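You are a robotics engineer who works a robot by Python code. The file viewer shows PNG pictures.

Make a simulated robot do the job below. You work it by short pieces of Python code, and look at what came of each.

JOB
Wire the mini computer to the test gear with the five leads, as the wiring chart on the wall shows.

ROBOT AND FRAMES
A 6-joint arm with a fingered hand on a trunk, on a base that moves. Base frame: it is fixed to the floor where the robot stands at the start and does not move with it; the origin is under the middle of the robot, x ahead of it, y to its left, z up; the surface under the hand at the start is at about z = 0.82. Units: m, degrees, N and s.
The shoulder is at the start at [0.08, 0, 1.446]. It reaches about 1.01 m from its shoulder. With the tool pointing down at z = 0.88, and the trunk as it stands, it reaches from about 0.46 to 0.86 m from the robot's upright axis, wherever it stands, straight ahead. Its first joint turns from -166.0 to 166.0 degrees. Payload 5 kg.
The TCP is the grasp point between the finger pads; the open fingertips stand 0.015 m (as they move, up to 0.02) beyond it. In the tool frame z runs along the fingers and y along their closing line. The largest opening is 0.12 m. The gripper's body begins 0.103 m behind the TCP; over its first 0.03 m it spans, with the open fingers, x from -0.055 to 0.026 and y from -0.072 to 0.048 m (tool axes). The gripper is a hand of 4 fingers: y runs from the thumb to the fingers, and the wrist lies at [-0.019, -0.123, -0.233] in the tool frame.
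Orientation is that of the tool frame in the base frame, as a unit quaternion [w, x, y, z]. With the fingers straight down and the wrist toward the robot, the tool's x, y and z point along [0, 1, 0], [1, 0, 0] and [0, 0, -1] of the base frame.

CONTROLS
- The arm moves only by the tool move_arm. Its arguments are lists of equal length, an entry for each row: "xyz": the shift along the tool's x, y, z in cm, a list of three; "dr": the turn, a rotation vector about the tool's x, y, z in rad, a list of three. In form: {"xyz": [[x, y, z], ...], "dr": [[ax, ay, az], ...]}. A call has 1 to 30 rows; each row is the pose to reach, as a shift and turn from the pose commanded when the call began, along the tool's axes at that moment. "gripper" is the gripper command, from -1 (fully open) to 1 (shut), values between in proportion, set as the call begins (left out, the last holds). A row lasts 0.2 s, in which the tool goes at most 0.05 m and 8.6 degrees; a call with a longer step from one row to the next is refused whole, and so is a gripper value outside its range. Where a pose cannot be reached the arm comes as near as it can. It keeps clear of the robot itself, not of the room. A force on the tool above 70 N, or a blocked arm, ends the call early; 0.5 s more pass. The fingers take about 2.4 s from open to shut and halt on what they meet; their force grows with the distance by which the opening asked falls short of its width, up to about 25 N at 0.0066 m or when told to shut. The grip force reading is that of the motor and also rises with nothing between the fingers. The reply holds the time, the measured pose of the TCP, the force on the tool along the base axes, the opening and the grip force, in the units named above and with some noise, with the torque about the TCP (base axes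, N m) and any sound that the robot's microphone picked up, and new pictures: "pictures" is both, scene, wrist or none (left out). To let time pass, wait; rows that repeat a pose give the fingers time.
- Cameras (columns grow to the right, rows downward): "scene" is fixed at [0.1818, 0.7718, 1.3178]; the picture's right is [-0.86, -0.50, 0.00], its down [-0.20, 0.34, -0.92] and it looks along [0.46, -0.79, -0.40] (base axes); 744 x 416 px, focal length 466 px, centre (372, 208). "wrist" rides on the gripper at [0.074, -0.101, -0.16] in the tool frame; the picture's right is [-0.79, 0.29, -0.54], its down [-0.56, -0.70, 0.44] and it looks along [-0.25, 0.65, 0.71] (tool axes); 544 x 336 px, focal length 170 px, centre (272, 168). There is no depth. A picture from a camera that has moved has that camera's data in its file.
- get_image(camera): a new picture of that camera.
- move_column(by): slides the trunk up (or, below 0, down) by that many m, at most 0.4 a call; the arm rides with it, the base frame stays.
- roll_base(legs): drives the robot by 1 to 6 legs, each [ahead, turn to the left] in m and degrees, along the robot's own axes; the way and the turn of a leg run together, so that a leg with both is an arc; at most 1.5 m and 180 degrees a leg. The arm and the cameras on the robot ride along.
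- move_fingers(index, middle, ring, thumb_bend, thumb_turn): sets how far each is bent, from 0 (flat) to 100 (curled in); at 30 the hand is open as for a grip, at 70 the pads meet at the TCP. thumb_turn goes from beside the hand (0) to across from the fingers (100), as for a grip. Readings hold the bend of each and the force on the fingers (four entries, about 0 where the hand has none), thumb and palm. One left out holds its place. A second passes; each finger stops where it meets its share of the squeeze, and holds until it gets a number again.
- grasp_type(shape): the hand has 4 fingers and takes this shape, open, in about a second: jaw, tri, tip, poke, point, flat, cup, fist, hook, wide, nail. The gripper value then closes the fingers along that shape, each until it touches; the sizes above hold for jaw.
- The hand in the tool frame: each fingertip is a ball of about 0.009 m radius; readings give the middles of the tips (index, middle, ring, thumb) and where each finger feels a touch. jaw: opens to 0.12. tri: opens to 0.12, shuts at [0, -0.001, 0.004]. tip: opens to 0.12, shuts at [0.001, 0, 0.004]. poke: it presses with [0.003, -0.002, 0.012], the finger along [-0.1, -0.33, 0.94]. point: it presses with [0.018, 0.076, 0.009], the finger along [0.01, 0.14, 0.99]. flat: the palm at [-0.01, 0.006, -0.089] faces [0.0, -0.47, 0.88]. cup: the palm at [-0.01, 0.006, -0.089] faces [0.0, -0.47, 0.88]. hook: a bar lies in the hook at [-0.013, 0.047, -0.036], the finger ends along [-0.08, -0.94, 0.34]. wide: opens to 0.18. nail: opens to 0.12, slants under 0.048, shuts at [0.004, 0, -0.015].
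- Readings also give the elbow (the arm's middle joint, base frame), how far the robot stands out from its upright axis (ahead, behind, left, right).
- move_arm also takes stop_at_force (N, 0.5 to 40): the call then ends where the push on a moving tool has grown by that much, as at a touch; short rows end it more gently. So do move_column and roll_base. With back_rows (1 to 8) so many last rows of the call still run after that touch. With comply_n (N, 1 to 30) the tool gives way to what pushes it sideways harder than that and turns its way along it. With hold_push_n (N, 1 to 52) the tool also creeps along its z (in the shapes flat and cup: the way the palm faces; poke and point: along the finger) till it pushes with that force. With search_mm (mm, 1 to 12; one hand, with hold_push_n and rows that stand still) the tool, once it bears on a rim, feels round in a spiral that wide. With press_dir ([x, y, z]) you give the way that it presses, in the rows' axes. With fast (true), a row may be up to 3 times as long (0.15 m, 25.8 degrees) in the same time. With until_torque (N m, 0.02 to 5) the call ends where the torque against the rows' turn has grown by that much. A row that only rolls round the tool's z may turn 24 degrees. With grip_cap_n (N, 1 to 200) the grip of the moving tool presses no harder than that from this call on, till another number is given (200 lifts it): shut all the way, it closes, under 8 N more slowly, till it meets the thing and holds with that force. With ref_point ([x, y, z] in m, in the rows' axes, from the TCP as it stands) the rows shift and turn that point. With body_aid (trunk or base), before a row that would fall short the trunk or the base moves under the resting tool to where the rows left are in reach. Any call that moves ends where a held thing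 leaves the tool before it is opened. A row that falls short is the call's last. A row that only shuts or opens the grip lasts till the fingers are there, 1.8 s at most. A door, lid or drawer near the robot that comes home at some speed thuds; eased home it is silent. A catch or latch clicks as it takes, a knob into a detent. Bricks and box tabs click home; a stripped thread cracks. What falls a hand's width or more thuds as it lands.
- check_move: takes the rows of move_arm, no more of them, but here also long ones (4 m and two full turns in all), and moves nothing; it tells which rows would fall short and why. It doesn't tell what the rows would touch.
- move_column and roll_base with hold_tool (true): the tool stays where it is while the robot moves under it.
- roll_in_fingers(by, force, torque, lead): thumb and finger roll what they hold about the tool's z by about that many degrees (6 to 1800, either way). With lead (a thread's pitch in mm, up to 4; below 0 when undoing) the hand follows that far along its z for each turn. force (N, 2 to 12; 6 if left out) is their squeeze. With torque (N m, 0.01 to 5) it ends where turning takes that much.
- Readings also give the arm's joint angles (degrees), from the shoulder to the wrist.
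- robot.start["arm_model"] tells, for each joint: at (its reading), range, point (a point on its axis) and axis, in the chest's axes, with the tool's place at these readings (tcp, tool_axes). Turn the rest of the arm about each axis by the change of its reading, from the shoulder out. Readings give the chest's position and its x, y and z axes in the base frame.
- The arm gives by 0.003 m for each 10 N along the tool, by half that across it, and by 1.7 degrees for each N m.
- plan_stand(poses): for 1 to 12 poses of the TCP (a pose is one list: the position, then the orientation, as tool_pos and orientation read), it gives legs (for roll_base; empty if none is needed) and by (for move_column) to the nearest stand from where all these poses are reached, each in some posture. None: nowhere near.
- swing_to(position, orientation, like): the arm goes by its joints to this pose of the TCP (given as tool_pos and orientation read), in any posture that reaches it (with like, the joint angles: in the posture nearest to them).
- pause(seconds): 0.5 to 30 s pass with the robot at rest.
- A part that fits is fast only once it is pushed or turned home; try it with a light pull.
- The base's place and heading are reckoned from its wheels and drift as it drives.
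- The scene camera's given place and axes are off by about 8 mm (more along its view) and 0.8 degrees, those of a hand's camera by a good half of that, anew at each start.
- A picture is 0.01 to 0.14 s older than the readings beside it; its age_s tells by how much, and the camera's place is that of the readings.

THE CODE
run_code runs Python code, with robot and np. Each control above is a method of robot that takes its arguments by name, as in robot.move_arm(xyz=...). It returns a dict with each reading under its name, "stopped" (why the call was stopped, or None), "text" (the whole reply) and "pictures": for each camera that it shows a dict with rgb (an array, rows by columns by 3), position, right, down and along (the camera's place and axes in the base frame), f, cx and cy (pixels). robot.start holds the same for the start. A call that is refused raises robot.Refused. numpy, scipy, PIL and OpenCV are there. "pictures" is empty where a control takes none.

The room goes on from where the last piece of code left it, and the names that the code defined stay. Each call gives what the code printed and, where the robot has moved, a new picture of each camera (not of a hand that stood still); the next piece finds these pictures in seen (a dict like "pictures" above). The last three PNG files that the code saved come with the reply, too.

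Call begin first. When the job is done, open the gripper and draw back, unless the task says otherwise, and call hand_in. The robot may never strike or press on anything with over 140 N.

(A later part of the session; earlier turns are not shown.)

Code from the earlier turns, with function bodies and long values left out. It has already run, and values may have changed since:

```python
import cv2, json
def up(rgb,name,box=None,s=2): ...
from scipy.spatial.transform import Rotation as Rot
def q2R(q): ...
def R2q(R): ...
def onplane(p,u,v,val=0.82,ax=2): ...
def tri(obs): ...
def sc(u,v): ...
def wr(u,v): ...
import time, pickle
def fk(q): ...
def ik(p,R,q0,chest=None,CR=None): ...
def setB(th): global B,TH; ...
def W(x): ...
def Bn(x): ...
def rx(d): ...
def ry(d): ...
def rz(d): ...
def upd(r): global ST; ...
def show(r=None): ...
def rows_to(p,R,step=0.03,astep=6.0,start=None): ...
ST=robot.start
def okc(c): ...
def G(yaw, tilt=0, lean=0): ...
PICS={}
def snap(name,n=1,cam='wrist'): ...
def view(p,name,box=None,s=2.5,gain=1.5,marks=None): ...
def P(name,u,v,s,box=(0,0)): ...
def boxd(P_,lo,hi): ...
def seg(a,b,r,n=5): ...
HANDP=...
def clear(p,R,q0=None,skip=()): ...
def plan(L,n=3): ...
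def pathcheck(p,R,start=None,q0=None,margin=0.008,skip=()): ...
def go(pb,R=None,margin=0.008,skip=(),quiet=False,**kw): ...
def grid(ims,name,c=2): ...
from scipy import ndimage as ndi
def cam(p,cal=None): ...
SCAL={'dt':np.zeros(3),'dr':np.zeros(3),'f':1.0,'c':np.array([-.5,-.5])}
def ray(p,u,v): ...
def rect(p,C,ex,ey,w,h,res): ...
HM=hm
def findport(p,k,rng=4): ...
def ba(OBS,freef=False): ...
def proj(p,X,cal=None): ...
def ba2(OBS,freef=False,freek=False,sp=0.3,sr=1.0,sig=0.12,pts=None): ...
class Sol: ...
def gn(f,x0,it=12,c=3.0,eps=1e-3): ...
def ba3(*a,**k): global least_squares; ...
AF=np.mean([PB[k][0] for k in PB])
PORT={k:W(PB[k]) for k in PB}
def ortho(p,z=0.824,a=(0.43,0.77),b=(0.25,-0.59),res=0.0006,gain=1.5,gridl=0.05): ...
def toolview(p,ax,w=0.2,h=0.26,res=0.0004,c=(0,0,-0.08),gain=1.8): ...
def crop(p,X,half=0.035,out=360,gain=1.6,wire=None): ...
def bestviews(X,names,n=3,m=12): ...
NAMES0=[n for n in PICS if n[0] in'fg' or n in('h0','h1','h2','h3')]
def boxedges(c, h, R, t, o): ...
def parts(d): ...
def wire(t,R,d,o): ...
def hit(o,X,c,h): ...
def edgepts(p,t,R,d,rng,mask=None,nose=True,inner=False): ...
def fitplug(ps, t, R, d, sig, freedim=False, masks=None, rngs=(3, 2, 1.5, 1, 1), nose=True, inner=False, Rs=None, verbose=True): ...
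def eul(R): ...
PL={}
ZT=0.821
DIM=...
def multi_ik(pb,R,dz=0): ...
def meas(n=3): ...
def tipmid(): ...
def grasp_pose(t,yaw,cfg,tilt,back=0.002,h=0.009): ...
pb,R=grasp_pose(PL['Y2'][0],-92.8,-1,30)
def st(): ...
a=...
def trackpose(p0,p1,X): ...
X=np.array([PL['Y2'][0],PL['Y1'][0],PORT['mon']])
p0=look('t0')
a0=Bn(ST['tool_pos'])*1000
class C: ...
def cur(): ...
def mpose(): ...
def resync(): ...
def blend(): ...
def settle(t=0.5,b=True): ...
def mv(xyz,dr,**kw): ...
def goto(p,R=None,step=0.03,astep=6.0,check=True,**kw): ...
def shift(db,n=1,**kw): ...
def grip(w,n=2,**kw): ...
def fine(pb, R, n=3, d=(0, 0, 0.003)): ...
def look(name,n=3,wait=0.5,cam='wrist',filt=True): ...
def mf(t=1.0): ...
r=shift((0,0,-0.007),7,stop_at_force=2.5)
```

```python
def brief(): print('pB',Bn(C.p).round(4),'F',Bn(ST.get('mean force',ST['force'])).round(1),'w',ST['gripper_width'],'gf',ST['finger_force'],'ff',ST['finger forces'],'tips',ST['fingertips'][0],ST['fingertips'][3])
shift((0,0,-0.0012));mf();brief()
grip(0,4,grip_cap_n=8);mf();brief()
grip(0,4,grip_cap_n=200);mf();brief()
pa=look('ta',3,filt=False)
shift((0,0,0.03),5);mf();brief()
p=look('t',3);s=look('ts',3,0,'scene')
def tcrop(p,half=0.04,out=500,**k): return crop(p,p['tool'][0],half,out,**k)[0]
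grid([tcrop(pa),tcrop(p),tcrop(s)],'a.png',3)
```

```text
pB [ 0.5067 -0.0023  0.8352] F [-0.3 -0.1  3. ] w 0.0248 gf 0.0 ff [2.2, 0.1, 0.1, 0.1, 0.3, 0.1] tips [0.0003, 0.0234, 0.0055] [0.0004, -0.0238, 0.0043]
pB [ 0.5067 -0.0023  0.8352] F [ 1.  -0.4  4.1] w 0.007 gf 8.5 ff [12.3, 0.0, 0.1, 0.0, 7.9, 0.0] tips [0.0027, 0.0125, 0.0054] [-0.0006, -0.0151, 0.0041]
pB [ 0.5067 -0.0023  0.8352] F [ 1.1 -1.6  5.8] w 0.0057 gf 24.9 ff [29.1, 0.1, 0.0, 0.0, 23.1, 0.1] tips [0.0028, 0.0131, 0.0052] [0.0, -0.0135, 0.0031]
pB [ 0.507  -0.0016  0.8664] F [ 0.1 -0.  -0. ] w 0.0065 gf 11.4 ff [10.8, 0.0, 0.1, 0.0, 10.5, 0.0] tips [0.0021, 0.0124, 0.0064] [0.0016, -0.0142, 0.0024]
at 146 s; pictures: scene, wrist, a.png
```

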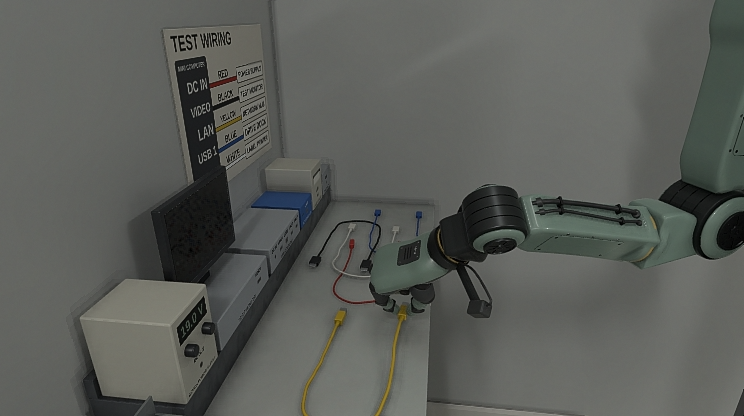

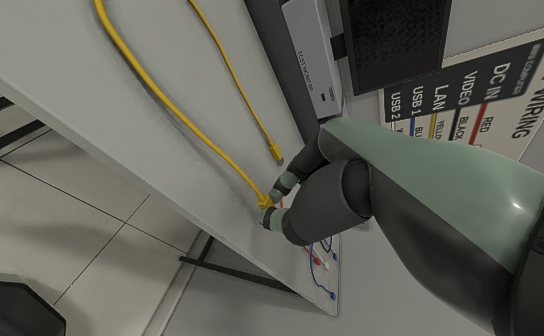

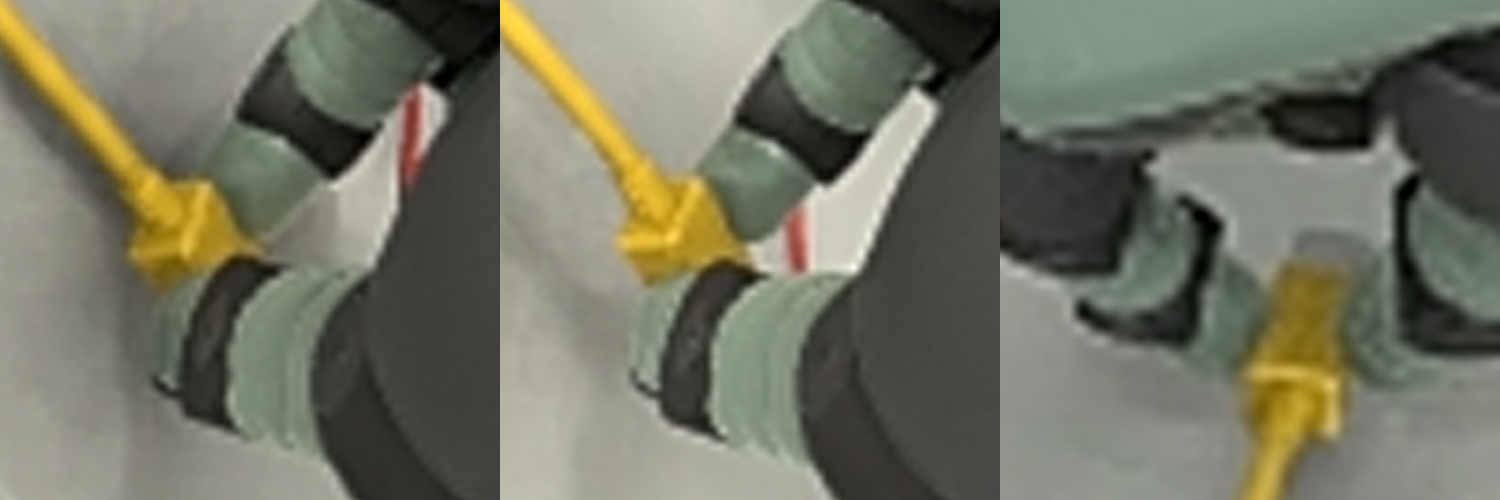

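```python
S0=dict(robot.start['pictures']['scene']);S0['rgb']=S0['rgb'].astype(np.float32);PICS['S0']=S0
def match(pA,pB_,Cc,ex,ey,w,h,res,m):
    a=rect(pA,Cc,ex,ey,w,h,res)[0];b=rect(pB_,Cc,ex,ey,w+2*m,h+2*m,res)[0]
    a=cv2.GaussianBlur(a,(0,0),1.5);r=cv2.matchTemplate(b,a,cv2.TM_CCOEFF_NORMED);j,i=np.unravel_index(r.argmax(),r.shape)
    X=np.array(Cc)+(i-(r.shape[1]-1)/2)*res*np.array(ex)+(j-(r.shape[0]-1)/2)*res*np.array(ey)
    return proj(pB_,X),r.max()
# rough start from hand-picked sockets and plugs
sp=[(PORT['psu'],sc(425,1093)),(PORT['mon'],sc(598,841)),(PORT['dc'],sc(646,770)),(PORT['lan'],sc(681,718)),(PORT['prn'],sc(772,588))]+[(PL[k][0],sc(*u)) for k,u in[('K1',(765,783)),('K2',(918,795)),('R1',(875,730)),('R2',(1018,737)),('W2',(1007,688)),('B1',(953,637)),('B2',(1076,644)),('Y1',(842,952)),('Y2',(1029,972))]]
sp=[(X,np.array(o[1:])-1/3) for X,o in sp]
def scal(sp):
    global SCAL
    def f(x):
        global SCAL
        SCAL={'dt':x[:3]/1000,'dr':x[3:]/1000,'f':1.0,'c':np.array([-.5,-.5])}
        return np.r_[np.concatenate([(proj(S0,X)-u)/0.3 for X,u in sp]),x[:3]/12,x[3:]/20]
    s=gn(f,np.zeros(6),c=1.5);f(s.x);print(s.x.round(1),np.sqrt(np.diag(np.linalg.inv(s.jac.T@s.jac))).round(1),(s.fun[:-6]*.3).round(1))
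scal(sp)
sp2=[]
for k,n in[('psu','g11'),('mon','g1'),('dc','g2'),('lan','g2')]:
    u,c=match(PICS[n],S0,PORT[k],-B[:,1],[0,0,-1],0.05 if k=='psu' else .025,0.03,0.0003,0.004);sp2.append((PORT[k],u))
Xd=W((AF,0.2035,0.966));sp2.append((Xd,match(PICS['g11'],S0,Xd,-B[:,1],[0,0,-1],0.08,0.035,0.0003,0.004)[0]))
for k in PL:
    if k[0]=='W': continue
    t,Rp,d=PL[k];d=DIM[k[0]];Rp=B@rz(eul(Rp)[0]);t=t.copy();t[2]=ZT+d[2]/2000
    t2,_,_=fitplug([S0],t,Rp,d,[3,3,.1,.1,.1,.1],rngs=(1.5,1,.8),nose=False,verbose=False);sp2.append((t,proj(S0,t2)))
# chart on the wall: find its plane from two wrist views
best=max((match(PICS['g9'],PICS['g3'],W((aw,-0.33,1.05)),-B[:,1],[0,0,-1],0.1,0.05,0.0005,0.0005)[1],aw) for aw in np.arange(0.875,0.90,0.0005));print(best)
for b_,z_,n in[(-0.13,1.06,'g2'),(-0.28,1.05,'g3'),(-0.41,1.05,'g4'),(-0.4,1.14,'g3'),(-0.14,1.17,'f5'),(-0.17,1.28,'f5')]:
    X=W((best[1],b_,z_));u,c=match(PICS[n],S0,X,-B[:,1],[0,0,-1],0.08,0.05,0.0005,0.015);print(round(c,2),end=' ')
    if c>.6: sp2.append((X,u))
scal(sp2)
```

```text
[-4.6  9.7  0.3 18.1  0.3 19.3] [1.6 1.5 1.2 1.4 1.5 2. ] [ 0.1 -0.3 -0.  -0.2  0.1 -0.  -0.3  0.9  0.2 -0.9  0.1  0.2  0.1 -0.  -0.   0.5  0.4 -0.2 -0.2 -0.1 -0.2  0.1  0.  -0.4 -0.5  0.4  0.1  0.1]
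(np.float32(0.9537649), np.float64(0.8864999999999987))
0.81 0.89 0.73 0.74 0.93 0.93 [-6.4  4.9  0.9 13.9  1.8 12.1] [0.8 0.9 0.6 0.9 0.8 0.8] [ 0.1 -0.1 -0.1  0.3  0.1  0.1 -0.   0.2  0.1 -0.1 -0.1  0.1  0.1  0.1  0.3 -0.9  0.3  0.  -0.1 -0.2 -0.1  0.  -0.4  0.2 -0.1 -0.   0.2  0.1  0.1
  0.2  0.1 -0.2 -0.2  0.1 -0.  -0.1 -0.3 -0.2]
at 146 s; pictures: none, as the robot has not moved
```

```python
def circles(p,r=0.009):
    pos,R=p['tool'];o=cam(p)[0];out=[]
    for i in(0,3):
        c=pos+R@np.array(p['st']['fingertips'][i]);v=(c-o)/np.linalg.norm(c-o);e1=np.cross(v,[0,0,1]);e1/=np.linalg.norm(e1);e2=np.cross(v,e1)
        pts=[c+r*(np.cos(a)*e1+np.sin(a)*e2) for a in np.linspace(0,2*np.pi,25)];out+=list(zip(pts[:-1],pts[1:]))[::2]
    return out
def handmask(p):
    a=cv2.GaussianBlur(np.asarray(p['rgb'],np.float32),(0,0),.6);r,g,b=a[...,0],a[...,1],a[...,2]
    m=((g-r)>0.09*g+2)&((g-b)>0.03*g)
    return cv2.dilate(m.astype(np.uint8),np.ones((3,3),np.uint8))
t=PL['Y2'][0]+[0,0,0.03];Rp=B@rz(-92.8)
t,Rp,d=fitplug([p,s],t,Rp,DIM['Y'],[3,3,3,10,10,6],masks=[handmask(p),handmask(s)],rngs=(2,1.5,1,1),nose=False)
print(Bn(t),eul(Rp),'in tool',C.R.T@(t-C.p))
grid([crop(x,t,0.03,600,wire=wire(t,Rp,d,cam(x)[0])+circles(x))[0] for x in(p,s)],'a.png')
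```

```text
fit n [24, 25] med 0.42 dx [  1.1  -0.5  -1.1  15.8 -18.8  -8.7] sd [0.58 0.32 0.43 2.22 3.13 1.5 ]
[ 0.5054 -0.0059  0.8552] [-104.3305  -17.2219   17.7162] in tool [ 0.0008 -0.0011  0.0107]
at 146 s; pictures: a.png
```

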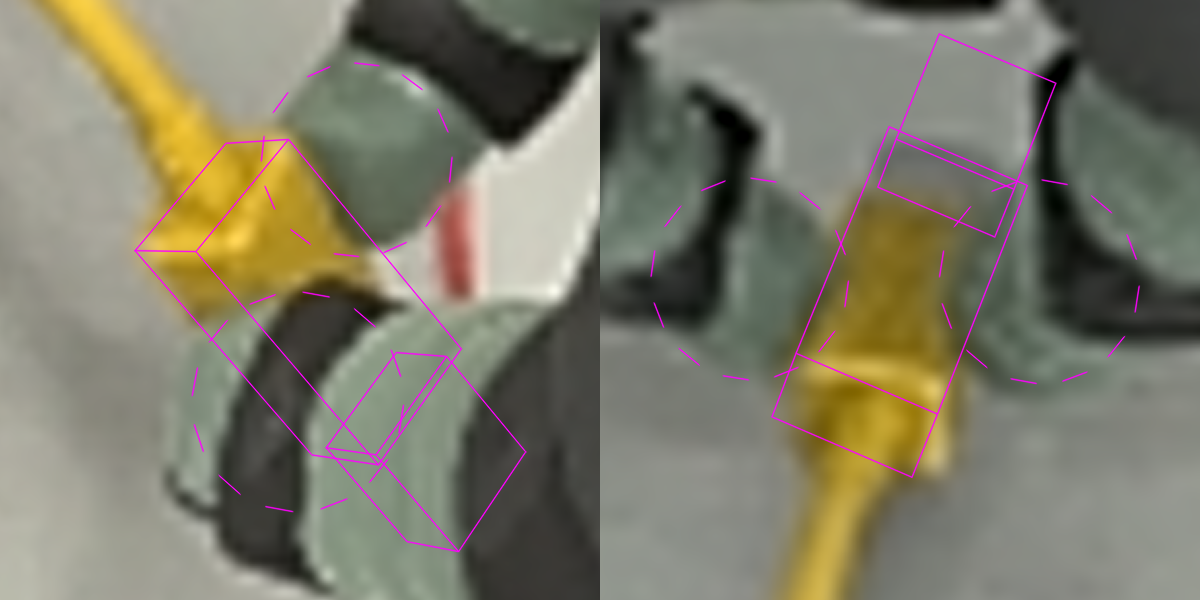

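```python
def PR(yaw,pitch=0,roll=0): return B@rz(yaw)@ry(-pitch)@rx(roll)   # pitch>0: nose up
class H: pass
H.Rrel=PR(-92.8).T@C.R; H.off=np.array([0.0,-0.001,0.0105])
def TP(pb,yaw,pitch=0,roll=0):
    R=PR(yaw,pitch,roll)@H.Rrel
    return np.array(pb)-Bn(R@H.off),R
for z in(1.0,1.2,1.42):
    for pit,rol in[(0,0),(30,0),(60,0),(30,20),(30,-20),(60,20),(60,-20)]:
        pb_,R_=TP((0.53,0.18,z),-90,pit,rol);q,e,o=clear(W(pb_),R_);print(z,pit,rol,q.round(),round(e,1),o[0])
```

```text
1.0 0 0 [ -65.   16.    0.  107.  -46. -104.   13.] 0.0 (0.108, 'index', 'box')
1.0 30 0 [ -73.   22.    0.   84.  -69. -105.    8.] 0.0 (0.084, 'index', 'box')
1.0 60 0 [ -76.   29.    0.   53.  -87. -106.    9.] 0.0 (0.031, 'cam', 'ink')
1.0 30 20 [-77.  12.   0.  90. -79. -93.  19.] 0.0 (0.099, 'cam', 'ink')
1.0 30 -20 [ -67.   33.    0.   70.  -59. -115.    4.] 4.8 (0.066, 'index', 'box')
1.0 60 20 [-79.  16.   0.  68. -96. -94.  12.] 0.0 (0.043, 'cam', 'ink')
1.0 60 -20 [ -71.   52.    0.   12.  -71. -113.   23.] 3.1 (0.025, 'palm', 'box')
1.2 0 0 [ -66.   31.    0.  118.  -56. -115.   -9.] 38.6 (0.267, 'arm', 'ink')
1.2 30 0 [ -73.   34.    0.  101.  -79. -113.  -21.] 0.0 (0.264, 'index', 'box')
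1.2 60 0 [ -76.   30.    0.   85.  -97. -105.  -26.] 0.0 (0.224, 'cam', 'ink')
1.2 30 20 [-77.  23.   0. 111. -82. -98. -12.] 0.0 (0.271, 'tips', 'box')
1.2 30 -20 [ -68.   38.    0.   90.  -75. -115.  -24.] 70.0 (0.251, 'index', 'monitor')
1.2 60 20 [-79.  18.   0.  99. -97. -89. -20.] 0.0 (0.21, 'cam', 'ink')
1.2 60 -20 [ -71.   38.    0.   72.  -95. -115.  -29.] 27.5 (0.215, 'cam', 'box')
1.42 0 0 [ -71.   56.    0.  113.  -76. -115.  -32.] 91.1 (0.301, 'index', 'wall')
1.42 30 0 [ -73.   57.    0.  101.  -90. -115.  -46.] 3.8 (0.301, 'index', 'wall')
1.42 60 0 [ -76.   47.    0.   95. -103. -100.  -53.] 0.0 (0.297, 'arm', 'ink')
1.42 30 20 [ -77.   48.    0.  115.  -87. -101.  -41.] 0.0 (0.303, 'arm', 'ink')
1.42 30 -20 [ -70.   58.    0.   93.  -93. -115.  -51.] 84.1 (0.263, 'palm', 'wall')
1.42 60 20 [-79.  37.   0. 112. -96. -86. -52.] 0.0 (0.284, 'arm', 'ink')
1.42 60 -20 [ -71.   56.    0.   77. -108. -115.  -54.] 0.0 (0.263, 'palm', 'wall')
at 146 s; pictures: none, as the robot has not moved
```

```python
def carry(pb,yaw,pitch=0,roll=0,step=0.012,astep=3,**kw):
    p_,R_=TP(pb,yaw,pitch,roll);kw.setdefault('quiet',True)
    return go(p_,R_,step=step,astep=astep,**kw)
ims=[]
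for pb_,pit in[((0.51,0.04,0.97),20),((0.53,0.12,1.15),50),((0.56,0.12,1.30),60),((0.56,0.12,1.42),60)]:
    carry(pb_,-90,pit,5);settle(1);brief();s=snap('ts',1,'scene');ims.append(view(s,None,(150,0,650,416),1.3))
grid(ims,'a.png')
```

```text
pB [0.5114 0.0475 0.9768] F [-0.2  0.2  0. ] w 0.0076 gf 11.6 ff [12.3, 0.1, 0.1, 0.1, 12.2, 0.0] tips [0.0023, 0.0126, 0.0054] [0.0, -0.014, 0.0033]
pB [0.5295 0.1315 1.1521] F [-0.  0. -0.] w 0.0048 gf 11.1 ff [11.1, 0.0, 0.1, 0.1, 11.1, 0.0] tips [0.0023, 0.0128, 0.0063] [0.0006, -0.0142, 0.0033]
pB [0.5605 0.1295 1.2997] F [ 0.  -0.1 -0.4] w 0.005 gf 11.4 ff [11.2, 0.1, 0.0, 0.0, 11.1, 0.1] tips [0.0023, 0.0128, 0.0063] [0.0006, -0.0142, 0.0033]
pB [0.559  0.1307 1.4193] F [ 0.1  0.4 -0.4] w 0.005 gf 11.2 ff [11.2, 0.1, 0.0, 0.1, 11.0, 0.0] tips [0.0023, 0.0128, 0.0063] [0.0006, -0.0142, 0.0033]
at 162 s; pictures: scene, wrist, a.png
```

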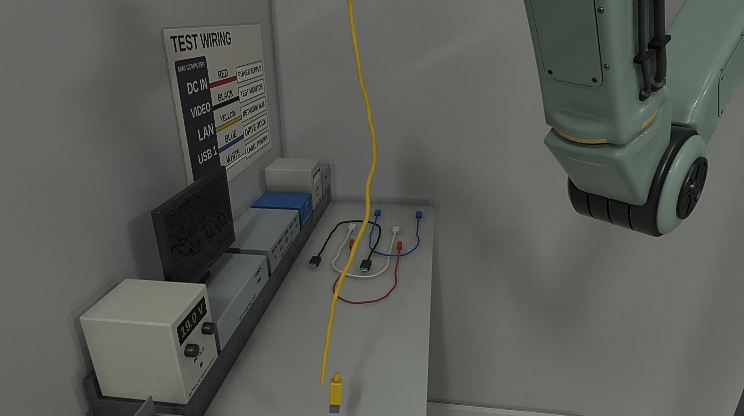

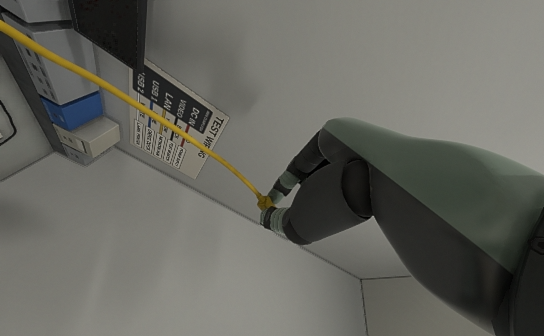

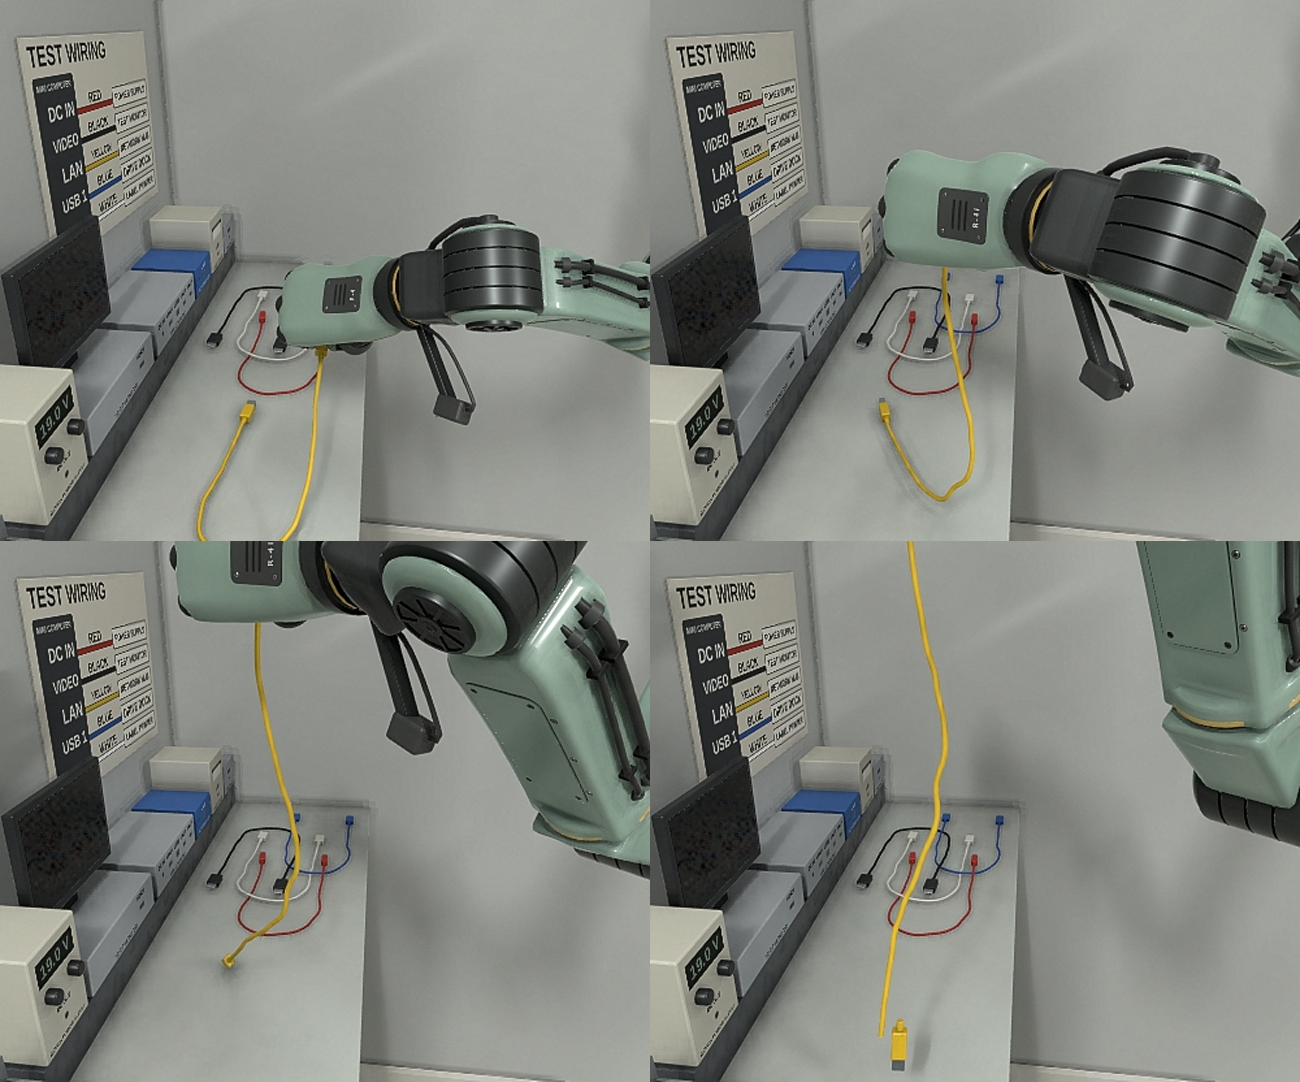

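```python
ims=[]
for w in(0.5,0.5,0.7,3,5,10):
    settle(w);s=snap('ts',1,'scene');print(s['age_s'],end=' ');ims.append(view(s,None,(270,216,430,416),1.5))
grid(ims,'a.png',6)
```

```text
0.092 0.091 0.095 0.098 0.087 0.088
at 186 s; pictures: scene, wrist, a.png
```

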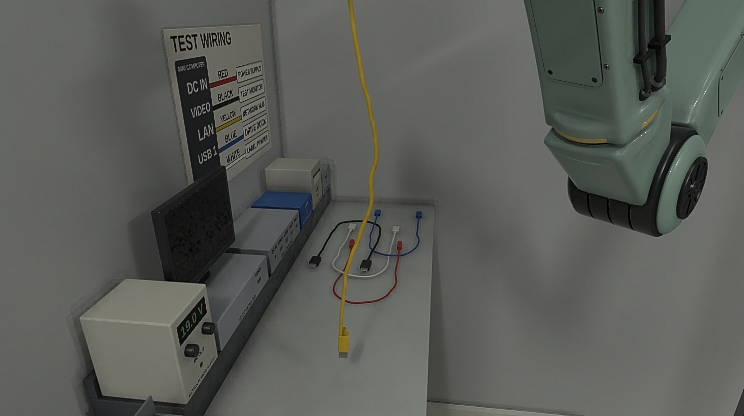

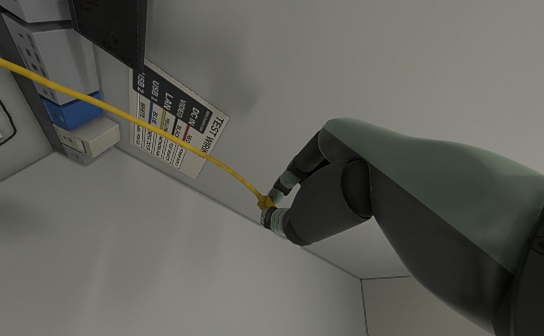

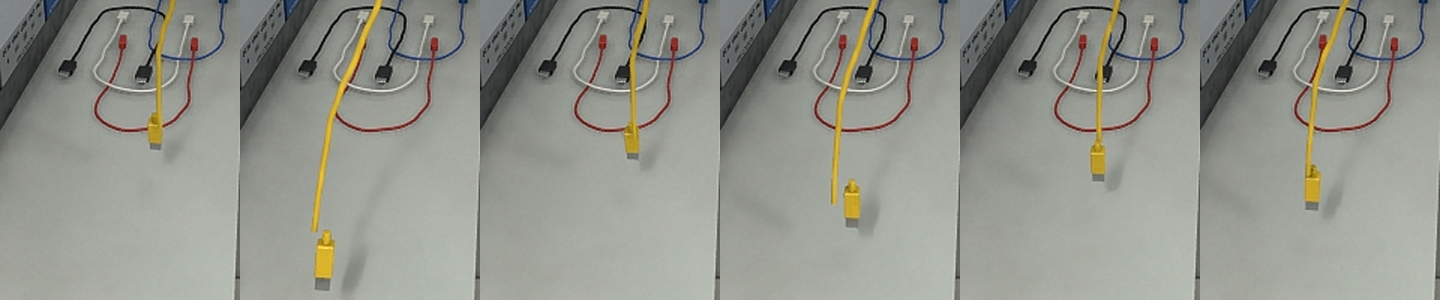

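```python
def smooth(pb,R,n=None,margin=0.008,skip=(),**kw):
    bad,worst,q=pathcheck(W(pb),R,margin=margin,skip=skip)
    if bad: raise RuntimeError(str(bad))
    p0,R0=cur();d=R0.T@(W(pb)-p0);rv=Rot.from_matrix(R0.T@R).as_rotvec()
    n=n or int(np.clip(max(np.linalg.norm(d)/0.007,np.degrees(np.linalg.norm(rv))/2.5),8,30))
    s=np.arange(1,n+1)/n;s=s*s*(3-2*s)
    xyz=[list(d*100*x) for x in s];dr=[list(rv*x) for x in s]
    c=robot.check_move(xyz=xyz,dr=dr)
    if not okc(c): raise RuntimeError('check: '+c['text'])
    r=mv(xyz,dr,**kw)
    if r['stopped']: raise RuntimeError('stopped '+r['stopped'])
    return r
def carry(pb,yaw,pitch=0,roll=0,**kw): return smooth(*TP(pb,yaw,pitch,roll),**kw)
carry((0.54,0.17,1.42),-90,60,5,n=25)
settle(30);settle(20)
ims=[]
for w in(0.5,0.6):
    settle(w);s=snap('ts',1,'scene');ims.append(view(s,None,(270,216,470,416),2))
grid(ims,'a.png',6)
for z in(0.821,0.85,0.88): print(z,proj(s,W((0.54,0.18,z))))
```

```text
0.821 [366.7495 410.0545]
0.85 [366.4354 393.4423]
0.88 [366.0983 375.6163]
at 245 s; pictures: scene, wrist
```

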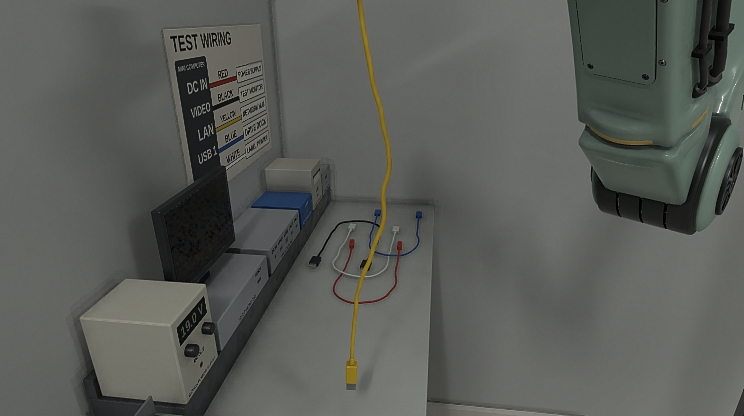

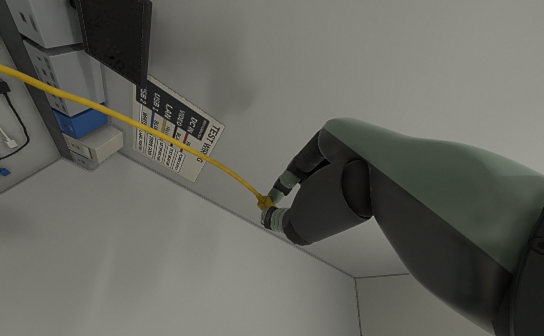

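```python
ims=[]
def sv(box=(230,150,530,416),s_=1.5):
    s=snap('ts',1,'scene');return view(s,None,box,s_)
carry((0.525,0.205,1.385),-90,60,5,n=30);settle(1);ims.append(sv())
carry((0.53,0.15,1.335),-90,60,5);settle(1);ims.append(sv())
carry((0.55,0.07,1.24),-90,55,5);settle(1);ims.append(sv())
grid(ims,'a.png',3);brief()
```

```text
pB [0.5509 0.0809 1.2409] F [-0.2 -0.  -0.5] w 0.0053 gf 10.9 ff [11.1, 0.0, 0.1, 0.0, 10.1, 0.0] tips [0.002, 0.0132, 0.0062] [0.002, -0.0132, 0.003]
at 261 s; pictures: scene, wrist, a.png
```

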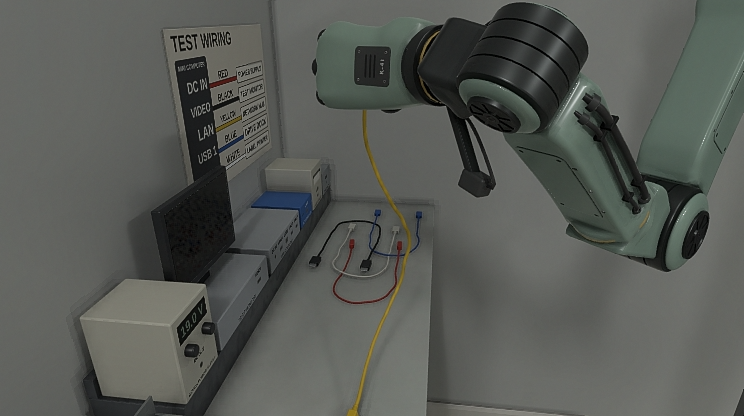

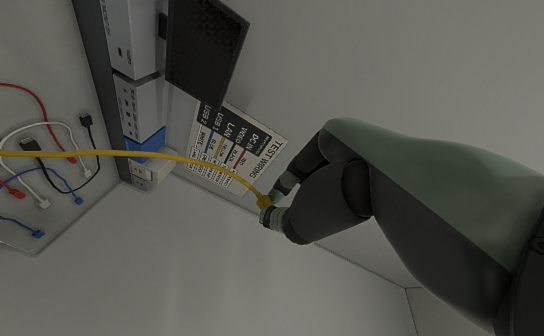

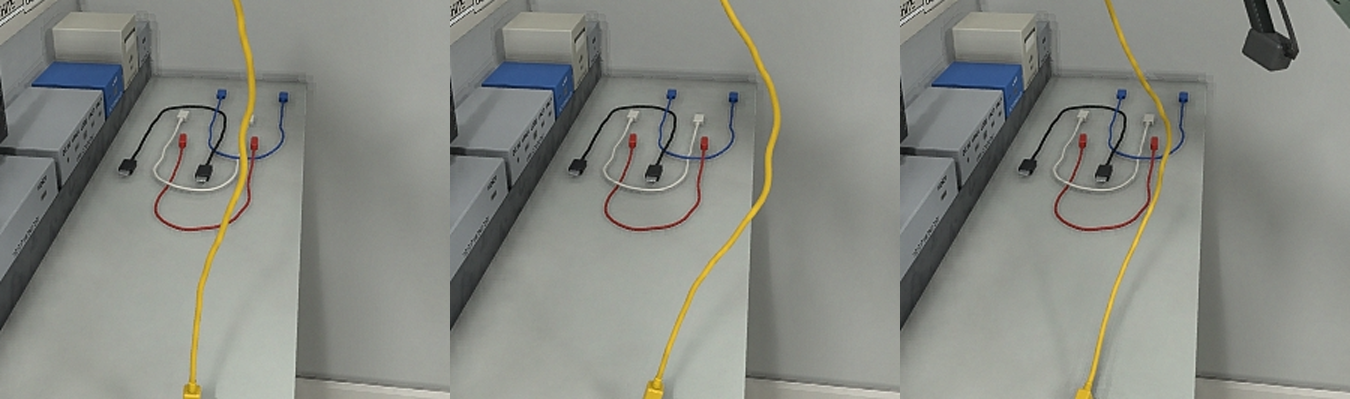

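```python
ims=[]
carry((0.57,0.17,1.36),-90,60,5,n=25)
carry((0.60,0.16,1.41),-75,60,5,n=25);settle(1);ims.append(sv())
for y in(-45,-15,0): print(clear(W(TP((0.66,0.15,1.41),y,60,0)[0]),TP((0.66,0.15,1.41),y,60,0)[1])[:2])
carry((0.64,0.15,1.41),-35,60,0,n=30)
carry((0.67,0.15,1.41),0,60,0,n=30);settle(10);ims.append(sv());settle(0.7);ims.append(sv())
grid(ims,'a.png',3);brief();show()
```

```text
>> heard: thud
>> stopped in row 11: the held thing left the tool; the commanded pose is now the measured one
Traceback (most recent call last):
  File "code34", line 3, in <module>
    carry((0.57,0.17,1.36),-90,60,5,n=25)
    ~~~~~^^^^^^^^^^^^^^^^^^^^^^^^^^^^^^^^
  File "code32", line 14, in carry
    def carry(pb,yaw,pitch=0,roll=0,**kw): return smooth(*TP(pb,yaw,pitch,roll),**kw)
                                                  ~~~~~~^^^^^^^^^^^^^^^^^^^^^^^^^^^^^
  File "code32", line 12, in smooth
    if r['stopped']: raise RuntimeError('stopped '+r['stopped'])
                     ^^^^^^^^^^^^^^^^^^^^^^^^^^^^^^^^^^^^^^^^^^^
RuntimeError: stopped stopped in row 11: the held thing left the tool; the commanded pose is now the measured one
at 264 s; pictures: scene, wrist
```

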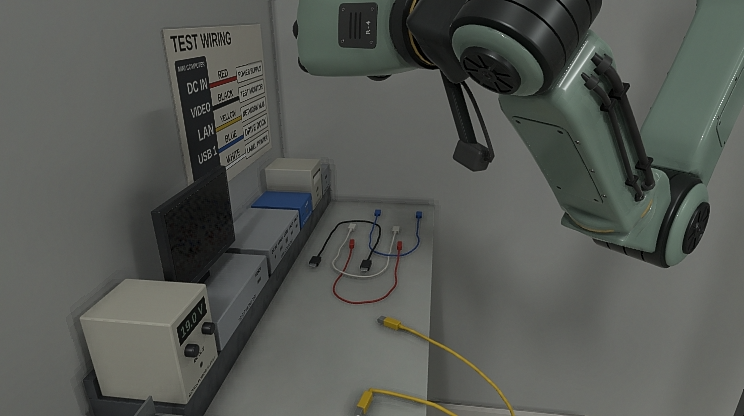

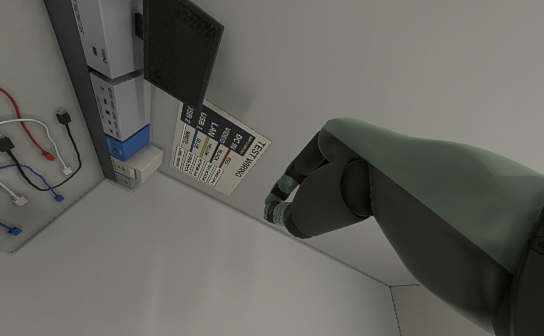

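```python
s0=snap('ts0',1,'scene')
for u in[(391,323),(364,403)]: print(Bn(onplane(s0,*u,0.826)))
upd(robot.grasp_type(shape='nail'));grip(0.03)
go((0.56,0.05,1.15),G(75,10,0),step=0.04,astep=8)
go((0.56,0.0,1.02),G(60,10,-15),step=0.04,astep=8)
p=look('y1');s=snap('ts',2,'scene')
for u in[(391,323),(364,403)]: print(np.abs(s['rgb']-s0['rgb'])[u[1]-10:u[1]+10,u[0]-10:u[0]+10].mean())
grid([ortho(p,0.825,(0.25,0.77),(0.32,-0.1),0.0008),ortho(s,0.825,(0.25,0.77),(0.32,-0.1),0.0008)],'a.png')
```

```text
[ 0.5257 -0.008   0.826 ]
[0.5447 0.1732 0.826 ]
Traceback (most recent call last):
  File "code35", line 5, in <module>
    go((0.56,0.05,1.15),G(75,10,0),step=0.04,astep=8)
    ~~^^^^^^^^^^^^^^^^^^^^^^^^^^^^^^^^^^^^^^^^^^^^^^^
  File "code8", line 47, in go
    if bad: raise RuntimeError(str(bad))
            ^^^^^^^^^^^^^^^^^^^^^^^^^^^^
RuntimeError: ('reach', np.float64(1.0), array([ -31.,   19.,    0.,  135.,   -7., -115.,   22.]))
at 268 s; pictures: scene, wrist
```

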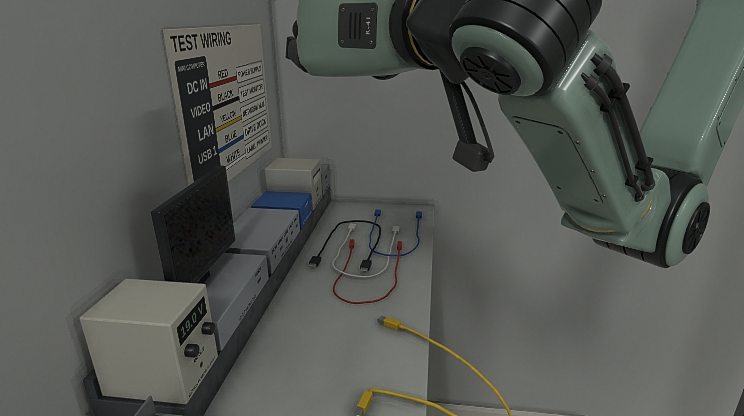

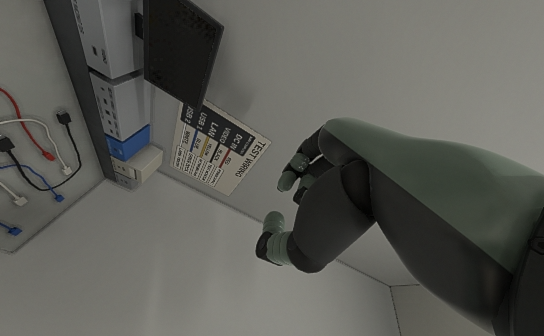

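```python
go((0.56,0.05,1.12),G(85,-10,15),step=0.04,astep=8)
go((0.55,-0.02,1.0),G(60,10,-5),step=0.04,astep=8)
p=look('y1');s=snap('ts',2,'scene')
for u in[(391,323),(364,403)]: print(np.abs(s['rgb']-s0['rgb'])[u[1]-10:u[1]+10,u[0]-10:u[0]+10].mean())
grid([ortho(p,0.825,(0.25,0.77),(0.32,-0.1),0.0008),ortho(s0,0.825,(0.25,0.77),(0.32,-0.1),0.0008)],'a.png')
```

```text
t 270.3 pB [0.5615 0.0512 1.1199] F [0.2 0.5 0.3] T [-0.06  0.06  0.  ] w 0.03 gf 0.0 ff [0.0, 0.1, 0.0, 0.0, 0.1, 0.0] q [-41.6, 10.2, 0.0, 136.2, -25.4, -97.7, 4.7] elbB [0.175 0.006 1.052] stop None
t 271.8 pB [ 0.55   -0.0172  0.9985] F [ 0.3 -0.8  0.2] T [-0.02  0.01  0.01] w 0.03 gf 0.1 ff [0.0, 0.0, 0.1, 0.0, 0.0, 0.0] q [-23.6, 4.8, 0.0, 125.6, -8.7, -98.0, 31.0] elbB [ 0.147 -0.025  1.046] stop None
2.1966667
3.9283333
at 272 s; pictures: scene, wrist, a.png
```

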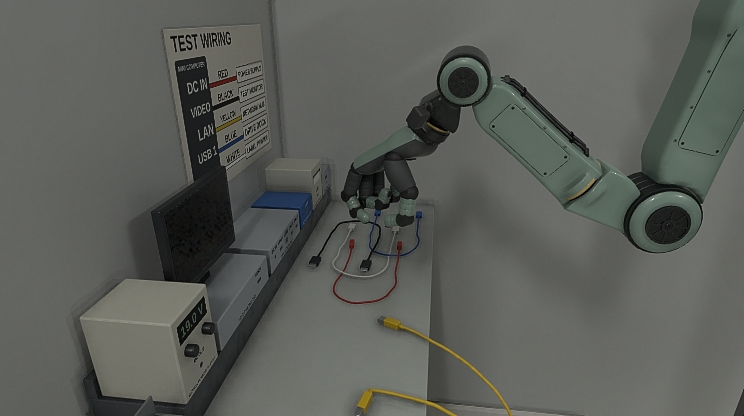

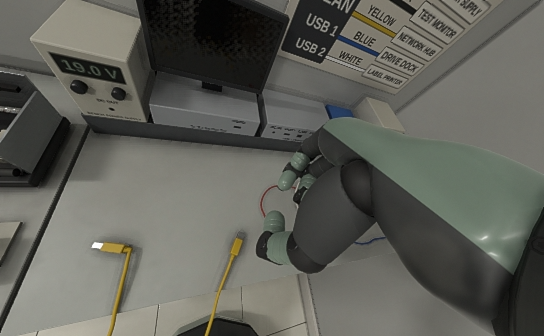

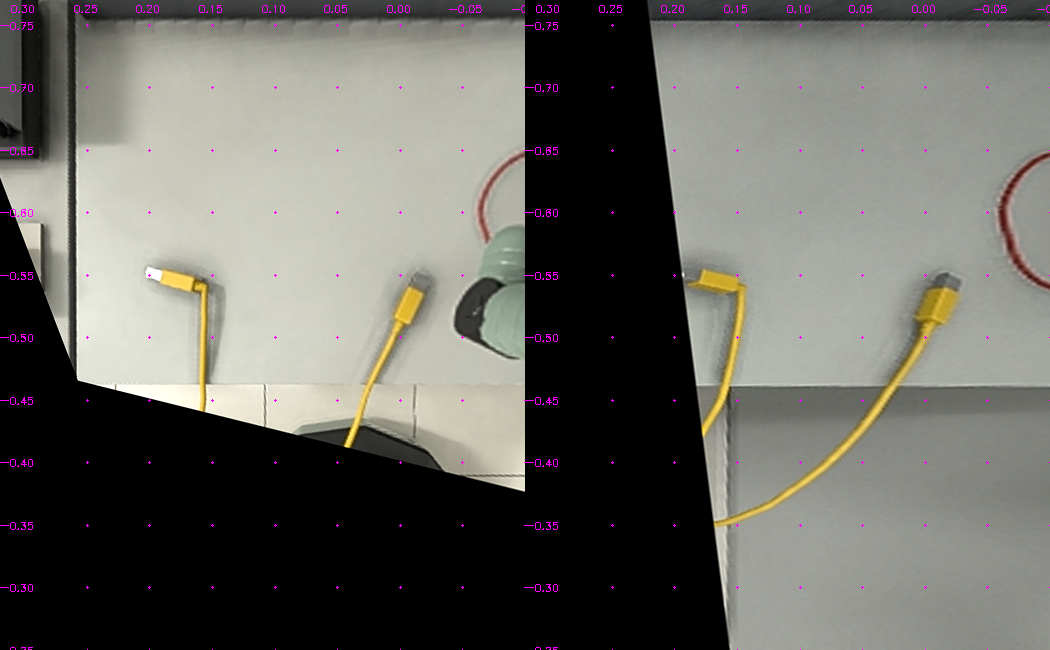

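```python
from scipy.special import ndtr
FACES=[(ax,sg) for ax in range(3) for sg in(-1,1)]
def softpoly(V,xx,yy,sg):
    c=V.mean(0);out=np.ones_like(xx)
    e=np.roll(V,-1,0)-V;area=0.5*np.sum(V[:,0]*np.roll(V[:,1],-1)-V[:,1]*np.roll(V[:,0],-1));s=np.sign(area) or 1
    D=[s*(e[i,0]*(yy-V[i,1])-e[i,1]*(xx-V[i,0]))/(np.linalg.norm(e[i])+1e-9) for i in range(4)]
    return np.clip(ndtr(D[0]/sg)+ndtr(D[2]/sg)-1,0,1)*np.clip(ndtr(D[1]/sg)+ndtr(D[3]/sg)-1,0,1)
def render(p,t,R,d,xx,yy,sg,camc):
    o,Rc,f,cc=camc;ol=R.T@(o-t);L=[]
    def pj(Xl):
        D=(t+Xl@R.T-o)@Rc;return cc+f*D[:,:2]/D[:,2:]
    pa=parts(d);pa[1]=(pa[1][0]-[0.0004,0,0],pa[1][1]-[0.0004,0.0001,0.0001])
    for c,h in pa:
        fs=[]
        for ax,s in FACES:
            if s*(ol[ax]-c[ax])>h[ax]:
                i,j=[(1,2),(0,2),(0,1)][ax];V=np.zeros((4,3));V[:,ax]=s;V[:,i]=[-1,1,1,-1];V[:,j]=[-1,-1,1,1]
                fs.append(softpoly(pj(c+V*h),xx,yy,sg))
            else: fs.append(np.zeros_like(xx))
        L.append(np.array(fs))
    n=np.cross([1,0,0],ol);n/=np.linalg.norm(n);x0=-d[0]/2000
    L.append(softpoly(pj(np.array([[x0,0,0]+n*.0033,[x0-.008,0,0]+n*.0027,[x0-.008,0,0]-n*.0027,[x0,0,0]-n*.0033])),xx,yy,sg)[None])
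    order=[1,0,2] if ol[0]>d[0]/2000 else ([2,0,1] if ol[0]<x0 else [0,1,2])
    rem=np.ones_like(xx);out=[None]*3
    for k in order:
        out[k]=L[k]*rem;rem=rem*np.clip(1-L[k].sum(0),0,1)
    return np.concatenate(out),rem
def fit2(ps,t,R,d,sig,masks=None,freedim=False,sgs=(2.0,1.2,0.7,0.55),verbose=True,pad=5):
    t0,R0,d0=np.array(t),np.array(R),np.array(d,float);nx=12 if freedim else 6;x=np.zeros(nx)
    def un(x): return t0+R0@x[:3]/1000,R0@Rot.from_rotvec(np.radians(x[3:6])).as_matrix(),(d0+x[6:] if freedim else d0)
    sg_=np.r_[sig,[1.5]*6][:nx]
    for sg in sgs:
        t,R,d=un(x);V=[]
        for i,p in enumerate(ps):
            cc=cam(p);pts=proj(p,np.array([w for e in wire(t,R,d,cc[0]) for w in e]));Hh,Ww=p['rgb'].shape[:2]
            m=int(pad+2*sg);lo=np.maximum(np.floor(pts.min(0)).astype(int)-m,0);hi=np.minimum(np.ceil(pts.max(0)).astype(int)+m,[Ww-1,Hh-1])
            xx,yy=np.meshgrid(np.arange(lo[0],hi[0]+1.),np.arange(lo[1],hi[1]+1.))
            img=np.asarray(p['rgb'],np.float32);mk=(masks[i] if masks else None)
            if mk is None: mk=np.zeros((Hh,Ww),np.uint8)
            mk=mk.copy();x0=-d[0]/2000
            a,b=proj(p,t+R@[x0-.009,0,0]),proj(p,t+R@[x0-.03,0,0]);rpx=cc[2]*0.005/((t-cc[0])@cc[1][:,2])
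            cv2.line(mk,tuple(a.round().astype(int)),tuple(b.round().astype(int)),1,int(2*rpx+1))
            ok=(mk==0).astype(np.float32)
            if sg>.6:
                sb=np.sqrt(sg*sg-.3);img=cv2.GaussianBlur(img*ok[...,None],(0,0),sb)/(cv2.GaussianBlur(ok,(0,0),sb)[...,None]+1e-6)
            sl=np.s_[lo[1]:hi[1]+1,lo[0]:hi[0]+1];I=img[sl];ok=ok[sl]>0
            F,rem=render(p,t,R,d,xx,yy,.5,cc);ok&=ndi.distance_transform_edt(rem>.5)<=m-1
            u=(xx-xx.mean())/20;v=(yy-yy.mean())/20
            Bg=np.array([u*0+1,u,v,u*u,u*v,v*v,ndi.gaussian_filter(1-rem,3.5+sg)])[:,ok]
            I=I[ok];sc_=np.median(I)+10;lum=I.mean(1,keepdims=True);I=(lum+2*(I-lum))/sc_
            V.append([p,cc,xx[ok],yy[ok],Bg,I,np.ones(len(I))])
        def res(x,upw=False):
            t,R,d=un(x);out=[]
            for v in V:
                p,cc,xx,yy,Bg,I,w=v
                F,rem=render(p,t,R,d,xx,yy,sg,cc);A=np.r_[F,Bg*rem].T
                # weak ties: body faces alike, nose faces alike
                T=np.zeros((13,A.shape[1]))
                for k in range(6): T[k,:6]=-1/6;T[k,k]+=1;T[6+k,6:12]=-1/6;T[6+k,6+k]+=1
                T[12,:6]=-1/6;T[12,12]=1
                Aw=A*w[:,None];col=np.linalg.solve(Aw.T@Aw+0.15*T.T@T+1e-4*np.eye(A.shape[1]),Aw.T@(I*w[:,None]))
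                r=A@col-I
                if upw: v[6]=1/np.sqrt(1+(np.linalg.norm(r,axis=1)/0.18)**2)
                out.append((r*v[6][:,None]).ravel()/(0.12*max(1,sg/0.7)))
            return np.r_[np.concatenate(out),x/sg_]
        for it in range(6):
            r=res(x,True);r=res(x);J=np.array([(res(x+0.02*e)-r)/0.02 for e in np.eye(nx)]).T
            dx=np.linalg.lstsq(J,-r,rcond=None)[0];dx*=min(1,2.5/np.abs(dx[:3]).max(),8/np.abs(dx[3:6]).max())
            for k in(2,1,.4):
                if (res(x+k*dx)**2).sum()<(r**2).sum(): x=x+k*dx;break
            else: break
            if np.abs(dx).max()<.03: break
    sd=np.sqrt(np.diag(np.linalg.inv(J.T@J)))
    if verbose: print('fit rms',np.sqrt((r**2).mean()).round(2),'dx',x.round(1),'sd',sd.round(2)[:6])
    return un(x)
def overlay(ps,t,R,d,name='a.png',out=400,half=0.03,c=None,extra=None):
    grid([crop(x,t,half,out,wire=wire(t,R,d,cam(x)[0])+(extra(x) if extra else []))[0] for x in ps],name,c or len(ps))
t_=time.time()
for k in['R1','W1','K2','Y1','B2']:
    d=DIM[k[0]];X=PL[k][0].copy();X[2]=ZT+d[2]/2000;nm=bestviews(X,NAMES0,4)
    t,R,d=fit2([PICS[n] for n in nm],X,B@rz(eul(PL[k][1])[0]),d,[3,3,1,1,1,5],[HM]*4,True,verbose=False)
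    print(k,Bn(t),eul(R).round(1),d.round(1),round(t[2]-d[2]/2000,4))
print(time.time()-t_)
t,R,d=fit2([p,s],W((0.528,-0.008,0.8265)),PR(-24),DIM['Y'],[3,3,2,5,5,6],[HM,None]);print(Bn(t),eul(R));YT=(t,R)
overlay([p,s],t,R,d)
```

```text
R1 [ 0.6457 -0.2955  0.8263] [-83.3  -1.    2.1] [27.2 10.5  7.7 10.3 11.1  7.6] 0.8225
W1 [ 0.6616 -0.3877  0.8258] [-90.7   2.1   2.2] [27.  15.6  6.1  9.9 14.4  7.1] 0.8228
K2 [ 0.5984 -0.2007  0.8266] [86.3  5.9  1.2] [27.  18.9  9.4  8.5 12.2 12. ] 0.8219
Y1 [ 0.6157 -0.0122  0.8261] [-94.3   0.6   1.1] [27.2 13.5  8.9 15.1 10.5 14. ] 0.8216
B2 [ 0.4994 -0.4865  0.823 ] [-90.    0.4   2. ] [26.9 14.9  5.4  9.  15.1 10.8] 0.8203
34.193814754486084
fit rms 0.44 dx [-4.4  1.4  1.6  3.3  3.3 -1.8] sd [0.09 0.09 0.11 0.84 0.48 0.33]
[ 0.5245 -0.005   0.8281] [-25.7229   3.3207   3.2598]
at 272 s; pictures: a.png
```

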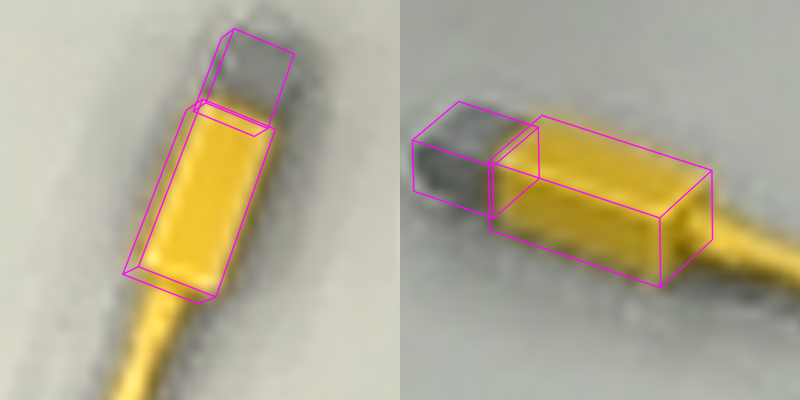

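```python
HP_TIP=dict(HANDP)
HP_NAIL=dict(HANDP)
HP_NAIL['tips']=np.array([[0.004,0.018,-0.015,0.009],[0.003,-0.018,-0.015,0.009]])
HP_NAIL['index']=np.array([[0.004,0.041,-0.018,0.0095],[0.005,0.05,-0.032,0.0095],[0.006,0.059,-0.044,0.010],[0.009,0.048,-0.07,0.012],[0.012,0.037,-0.095,0.012]])
HP_NAIL['thumb']=np.array([[0.003,-0.033,-0.02,0.010],[0.003,-0.048,-0.025,0.011],[0.003,-0.052,-0.045,0.012],[0.003,-0.055,-0.066,0.014],[0.003,-0.045,-0.09,0.02],[0.003,-0.035,-0.12,0.018]])
HANDP=HP_NAIL;TIPM=np.array([0.0035,-0.0005,-0.015])
pb,R=grasp_pose(YT[0],-25.7,1,25,back=0.002,h=0.009)
plan([(pb,R)],4)
grip(0.025)
go(pb+[0,0,0.06],R,quiet=True);settle()
fine(pb+[0,0,0.02],R);p=look('t');s=look('ts',2,0,'scene');brief()
t,Rp,d=fit2([p,PICS['y1'],s],*YT,DIM['Y'],[3,3,2,5,5,6],[HM,HM,handmask(s)]);print(Bn(t),eul(Rp));YT=(t,Rp)
overlay([p,s],t,Rp,d,half=.04,out=500,extra=circles)
```

```text
[ 0.525 -0.006  0.815] [ -47.    9.    0.   82.  -42. -105.  143.] err 0.0 [(-0.0, 'tips', 'table'), (0.002, 'index', 'table'), (0.003, 'thumb', 'table'), (0.01, 'curled', 'table')]
pB [ 0.5253 -0.0061  0.8345] F [-0.6 -0.1  0.2] w 0.0244 gf 0.1 ff [0.0, 0.1, 0.0, 0.0, 0.1, 0.1] tips [0.0034, 0.0208, -0.0153] [0.0034, -0.0225, -0.0157]
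fit rms 0.51 dx [ 0.6  0.2  1.3 -1.5 -1.1 -1.2] sd [0.07 0.1  0.13 0.88 0.51 0.32]
[ 0.5252 -0.0051  0.8294] [-26.9866   2.3208   1.6635]
at 281 s; pictures: scene, wrist, a.png
```

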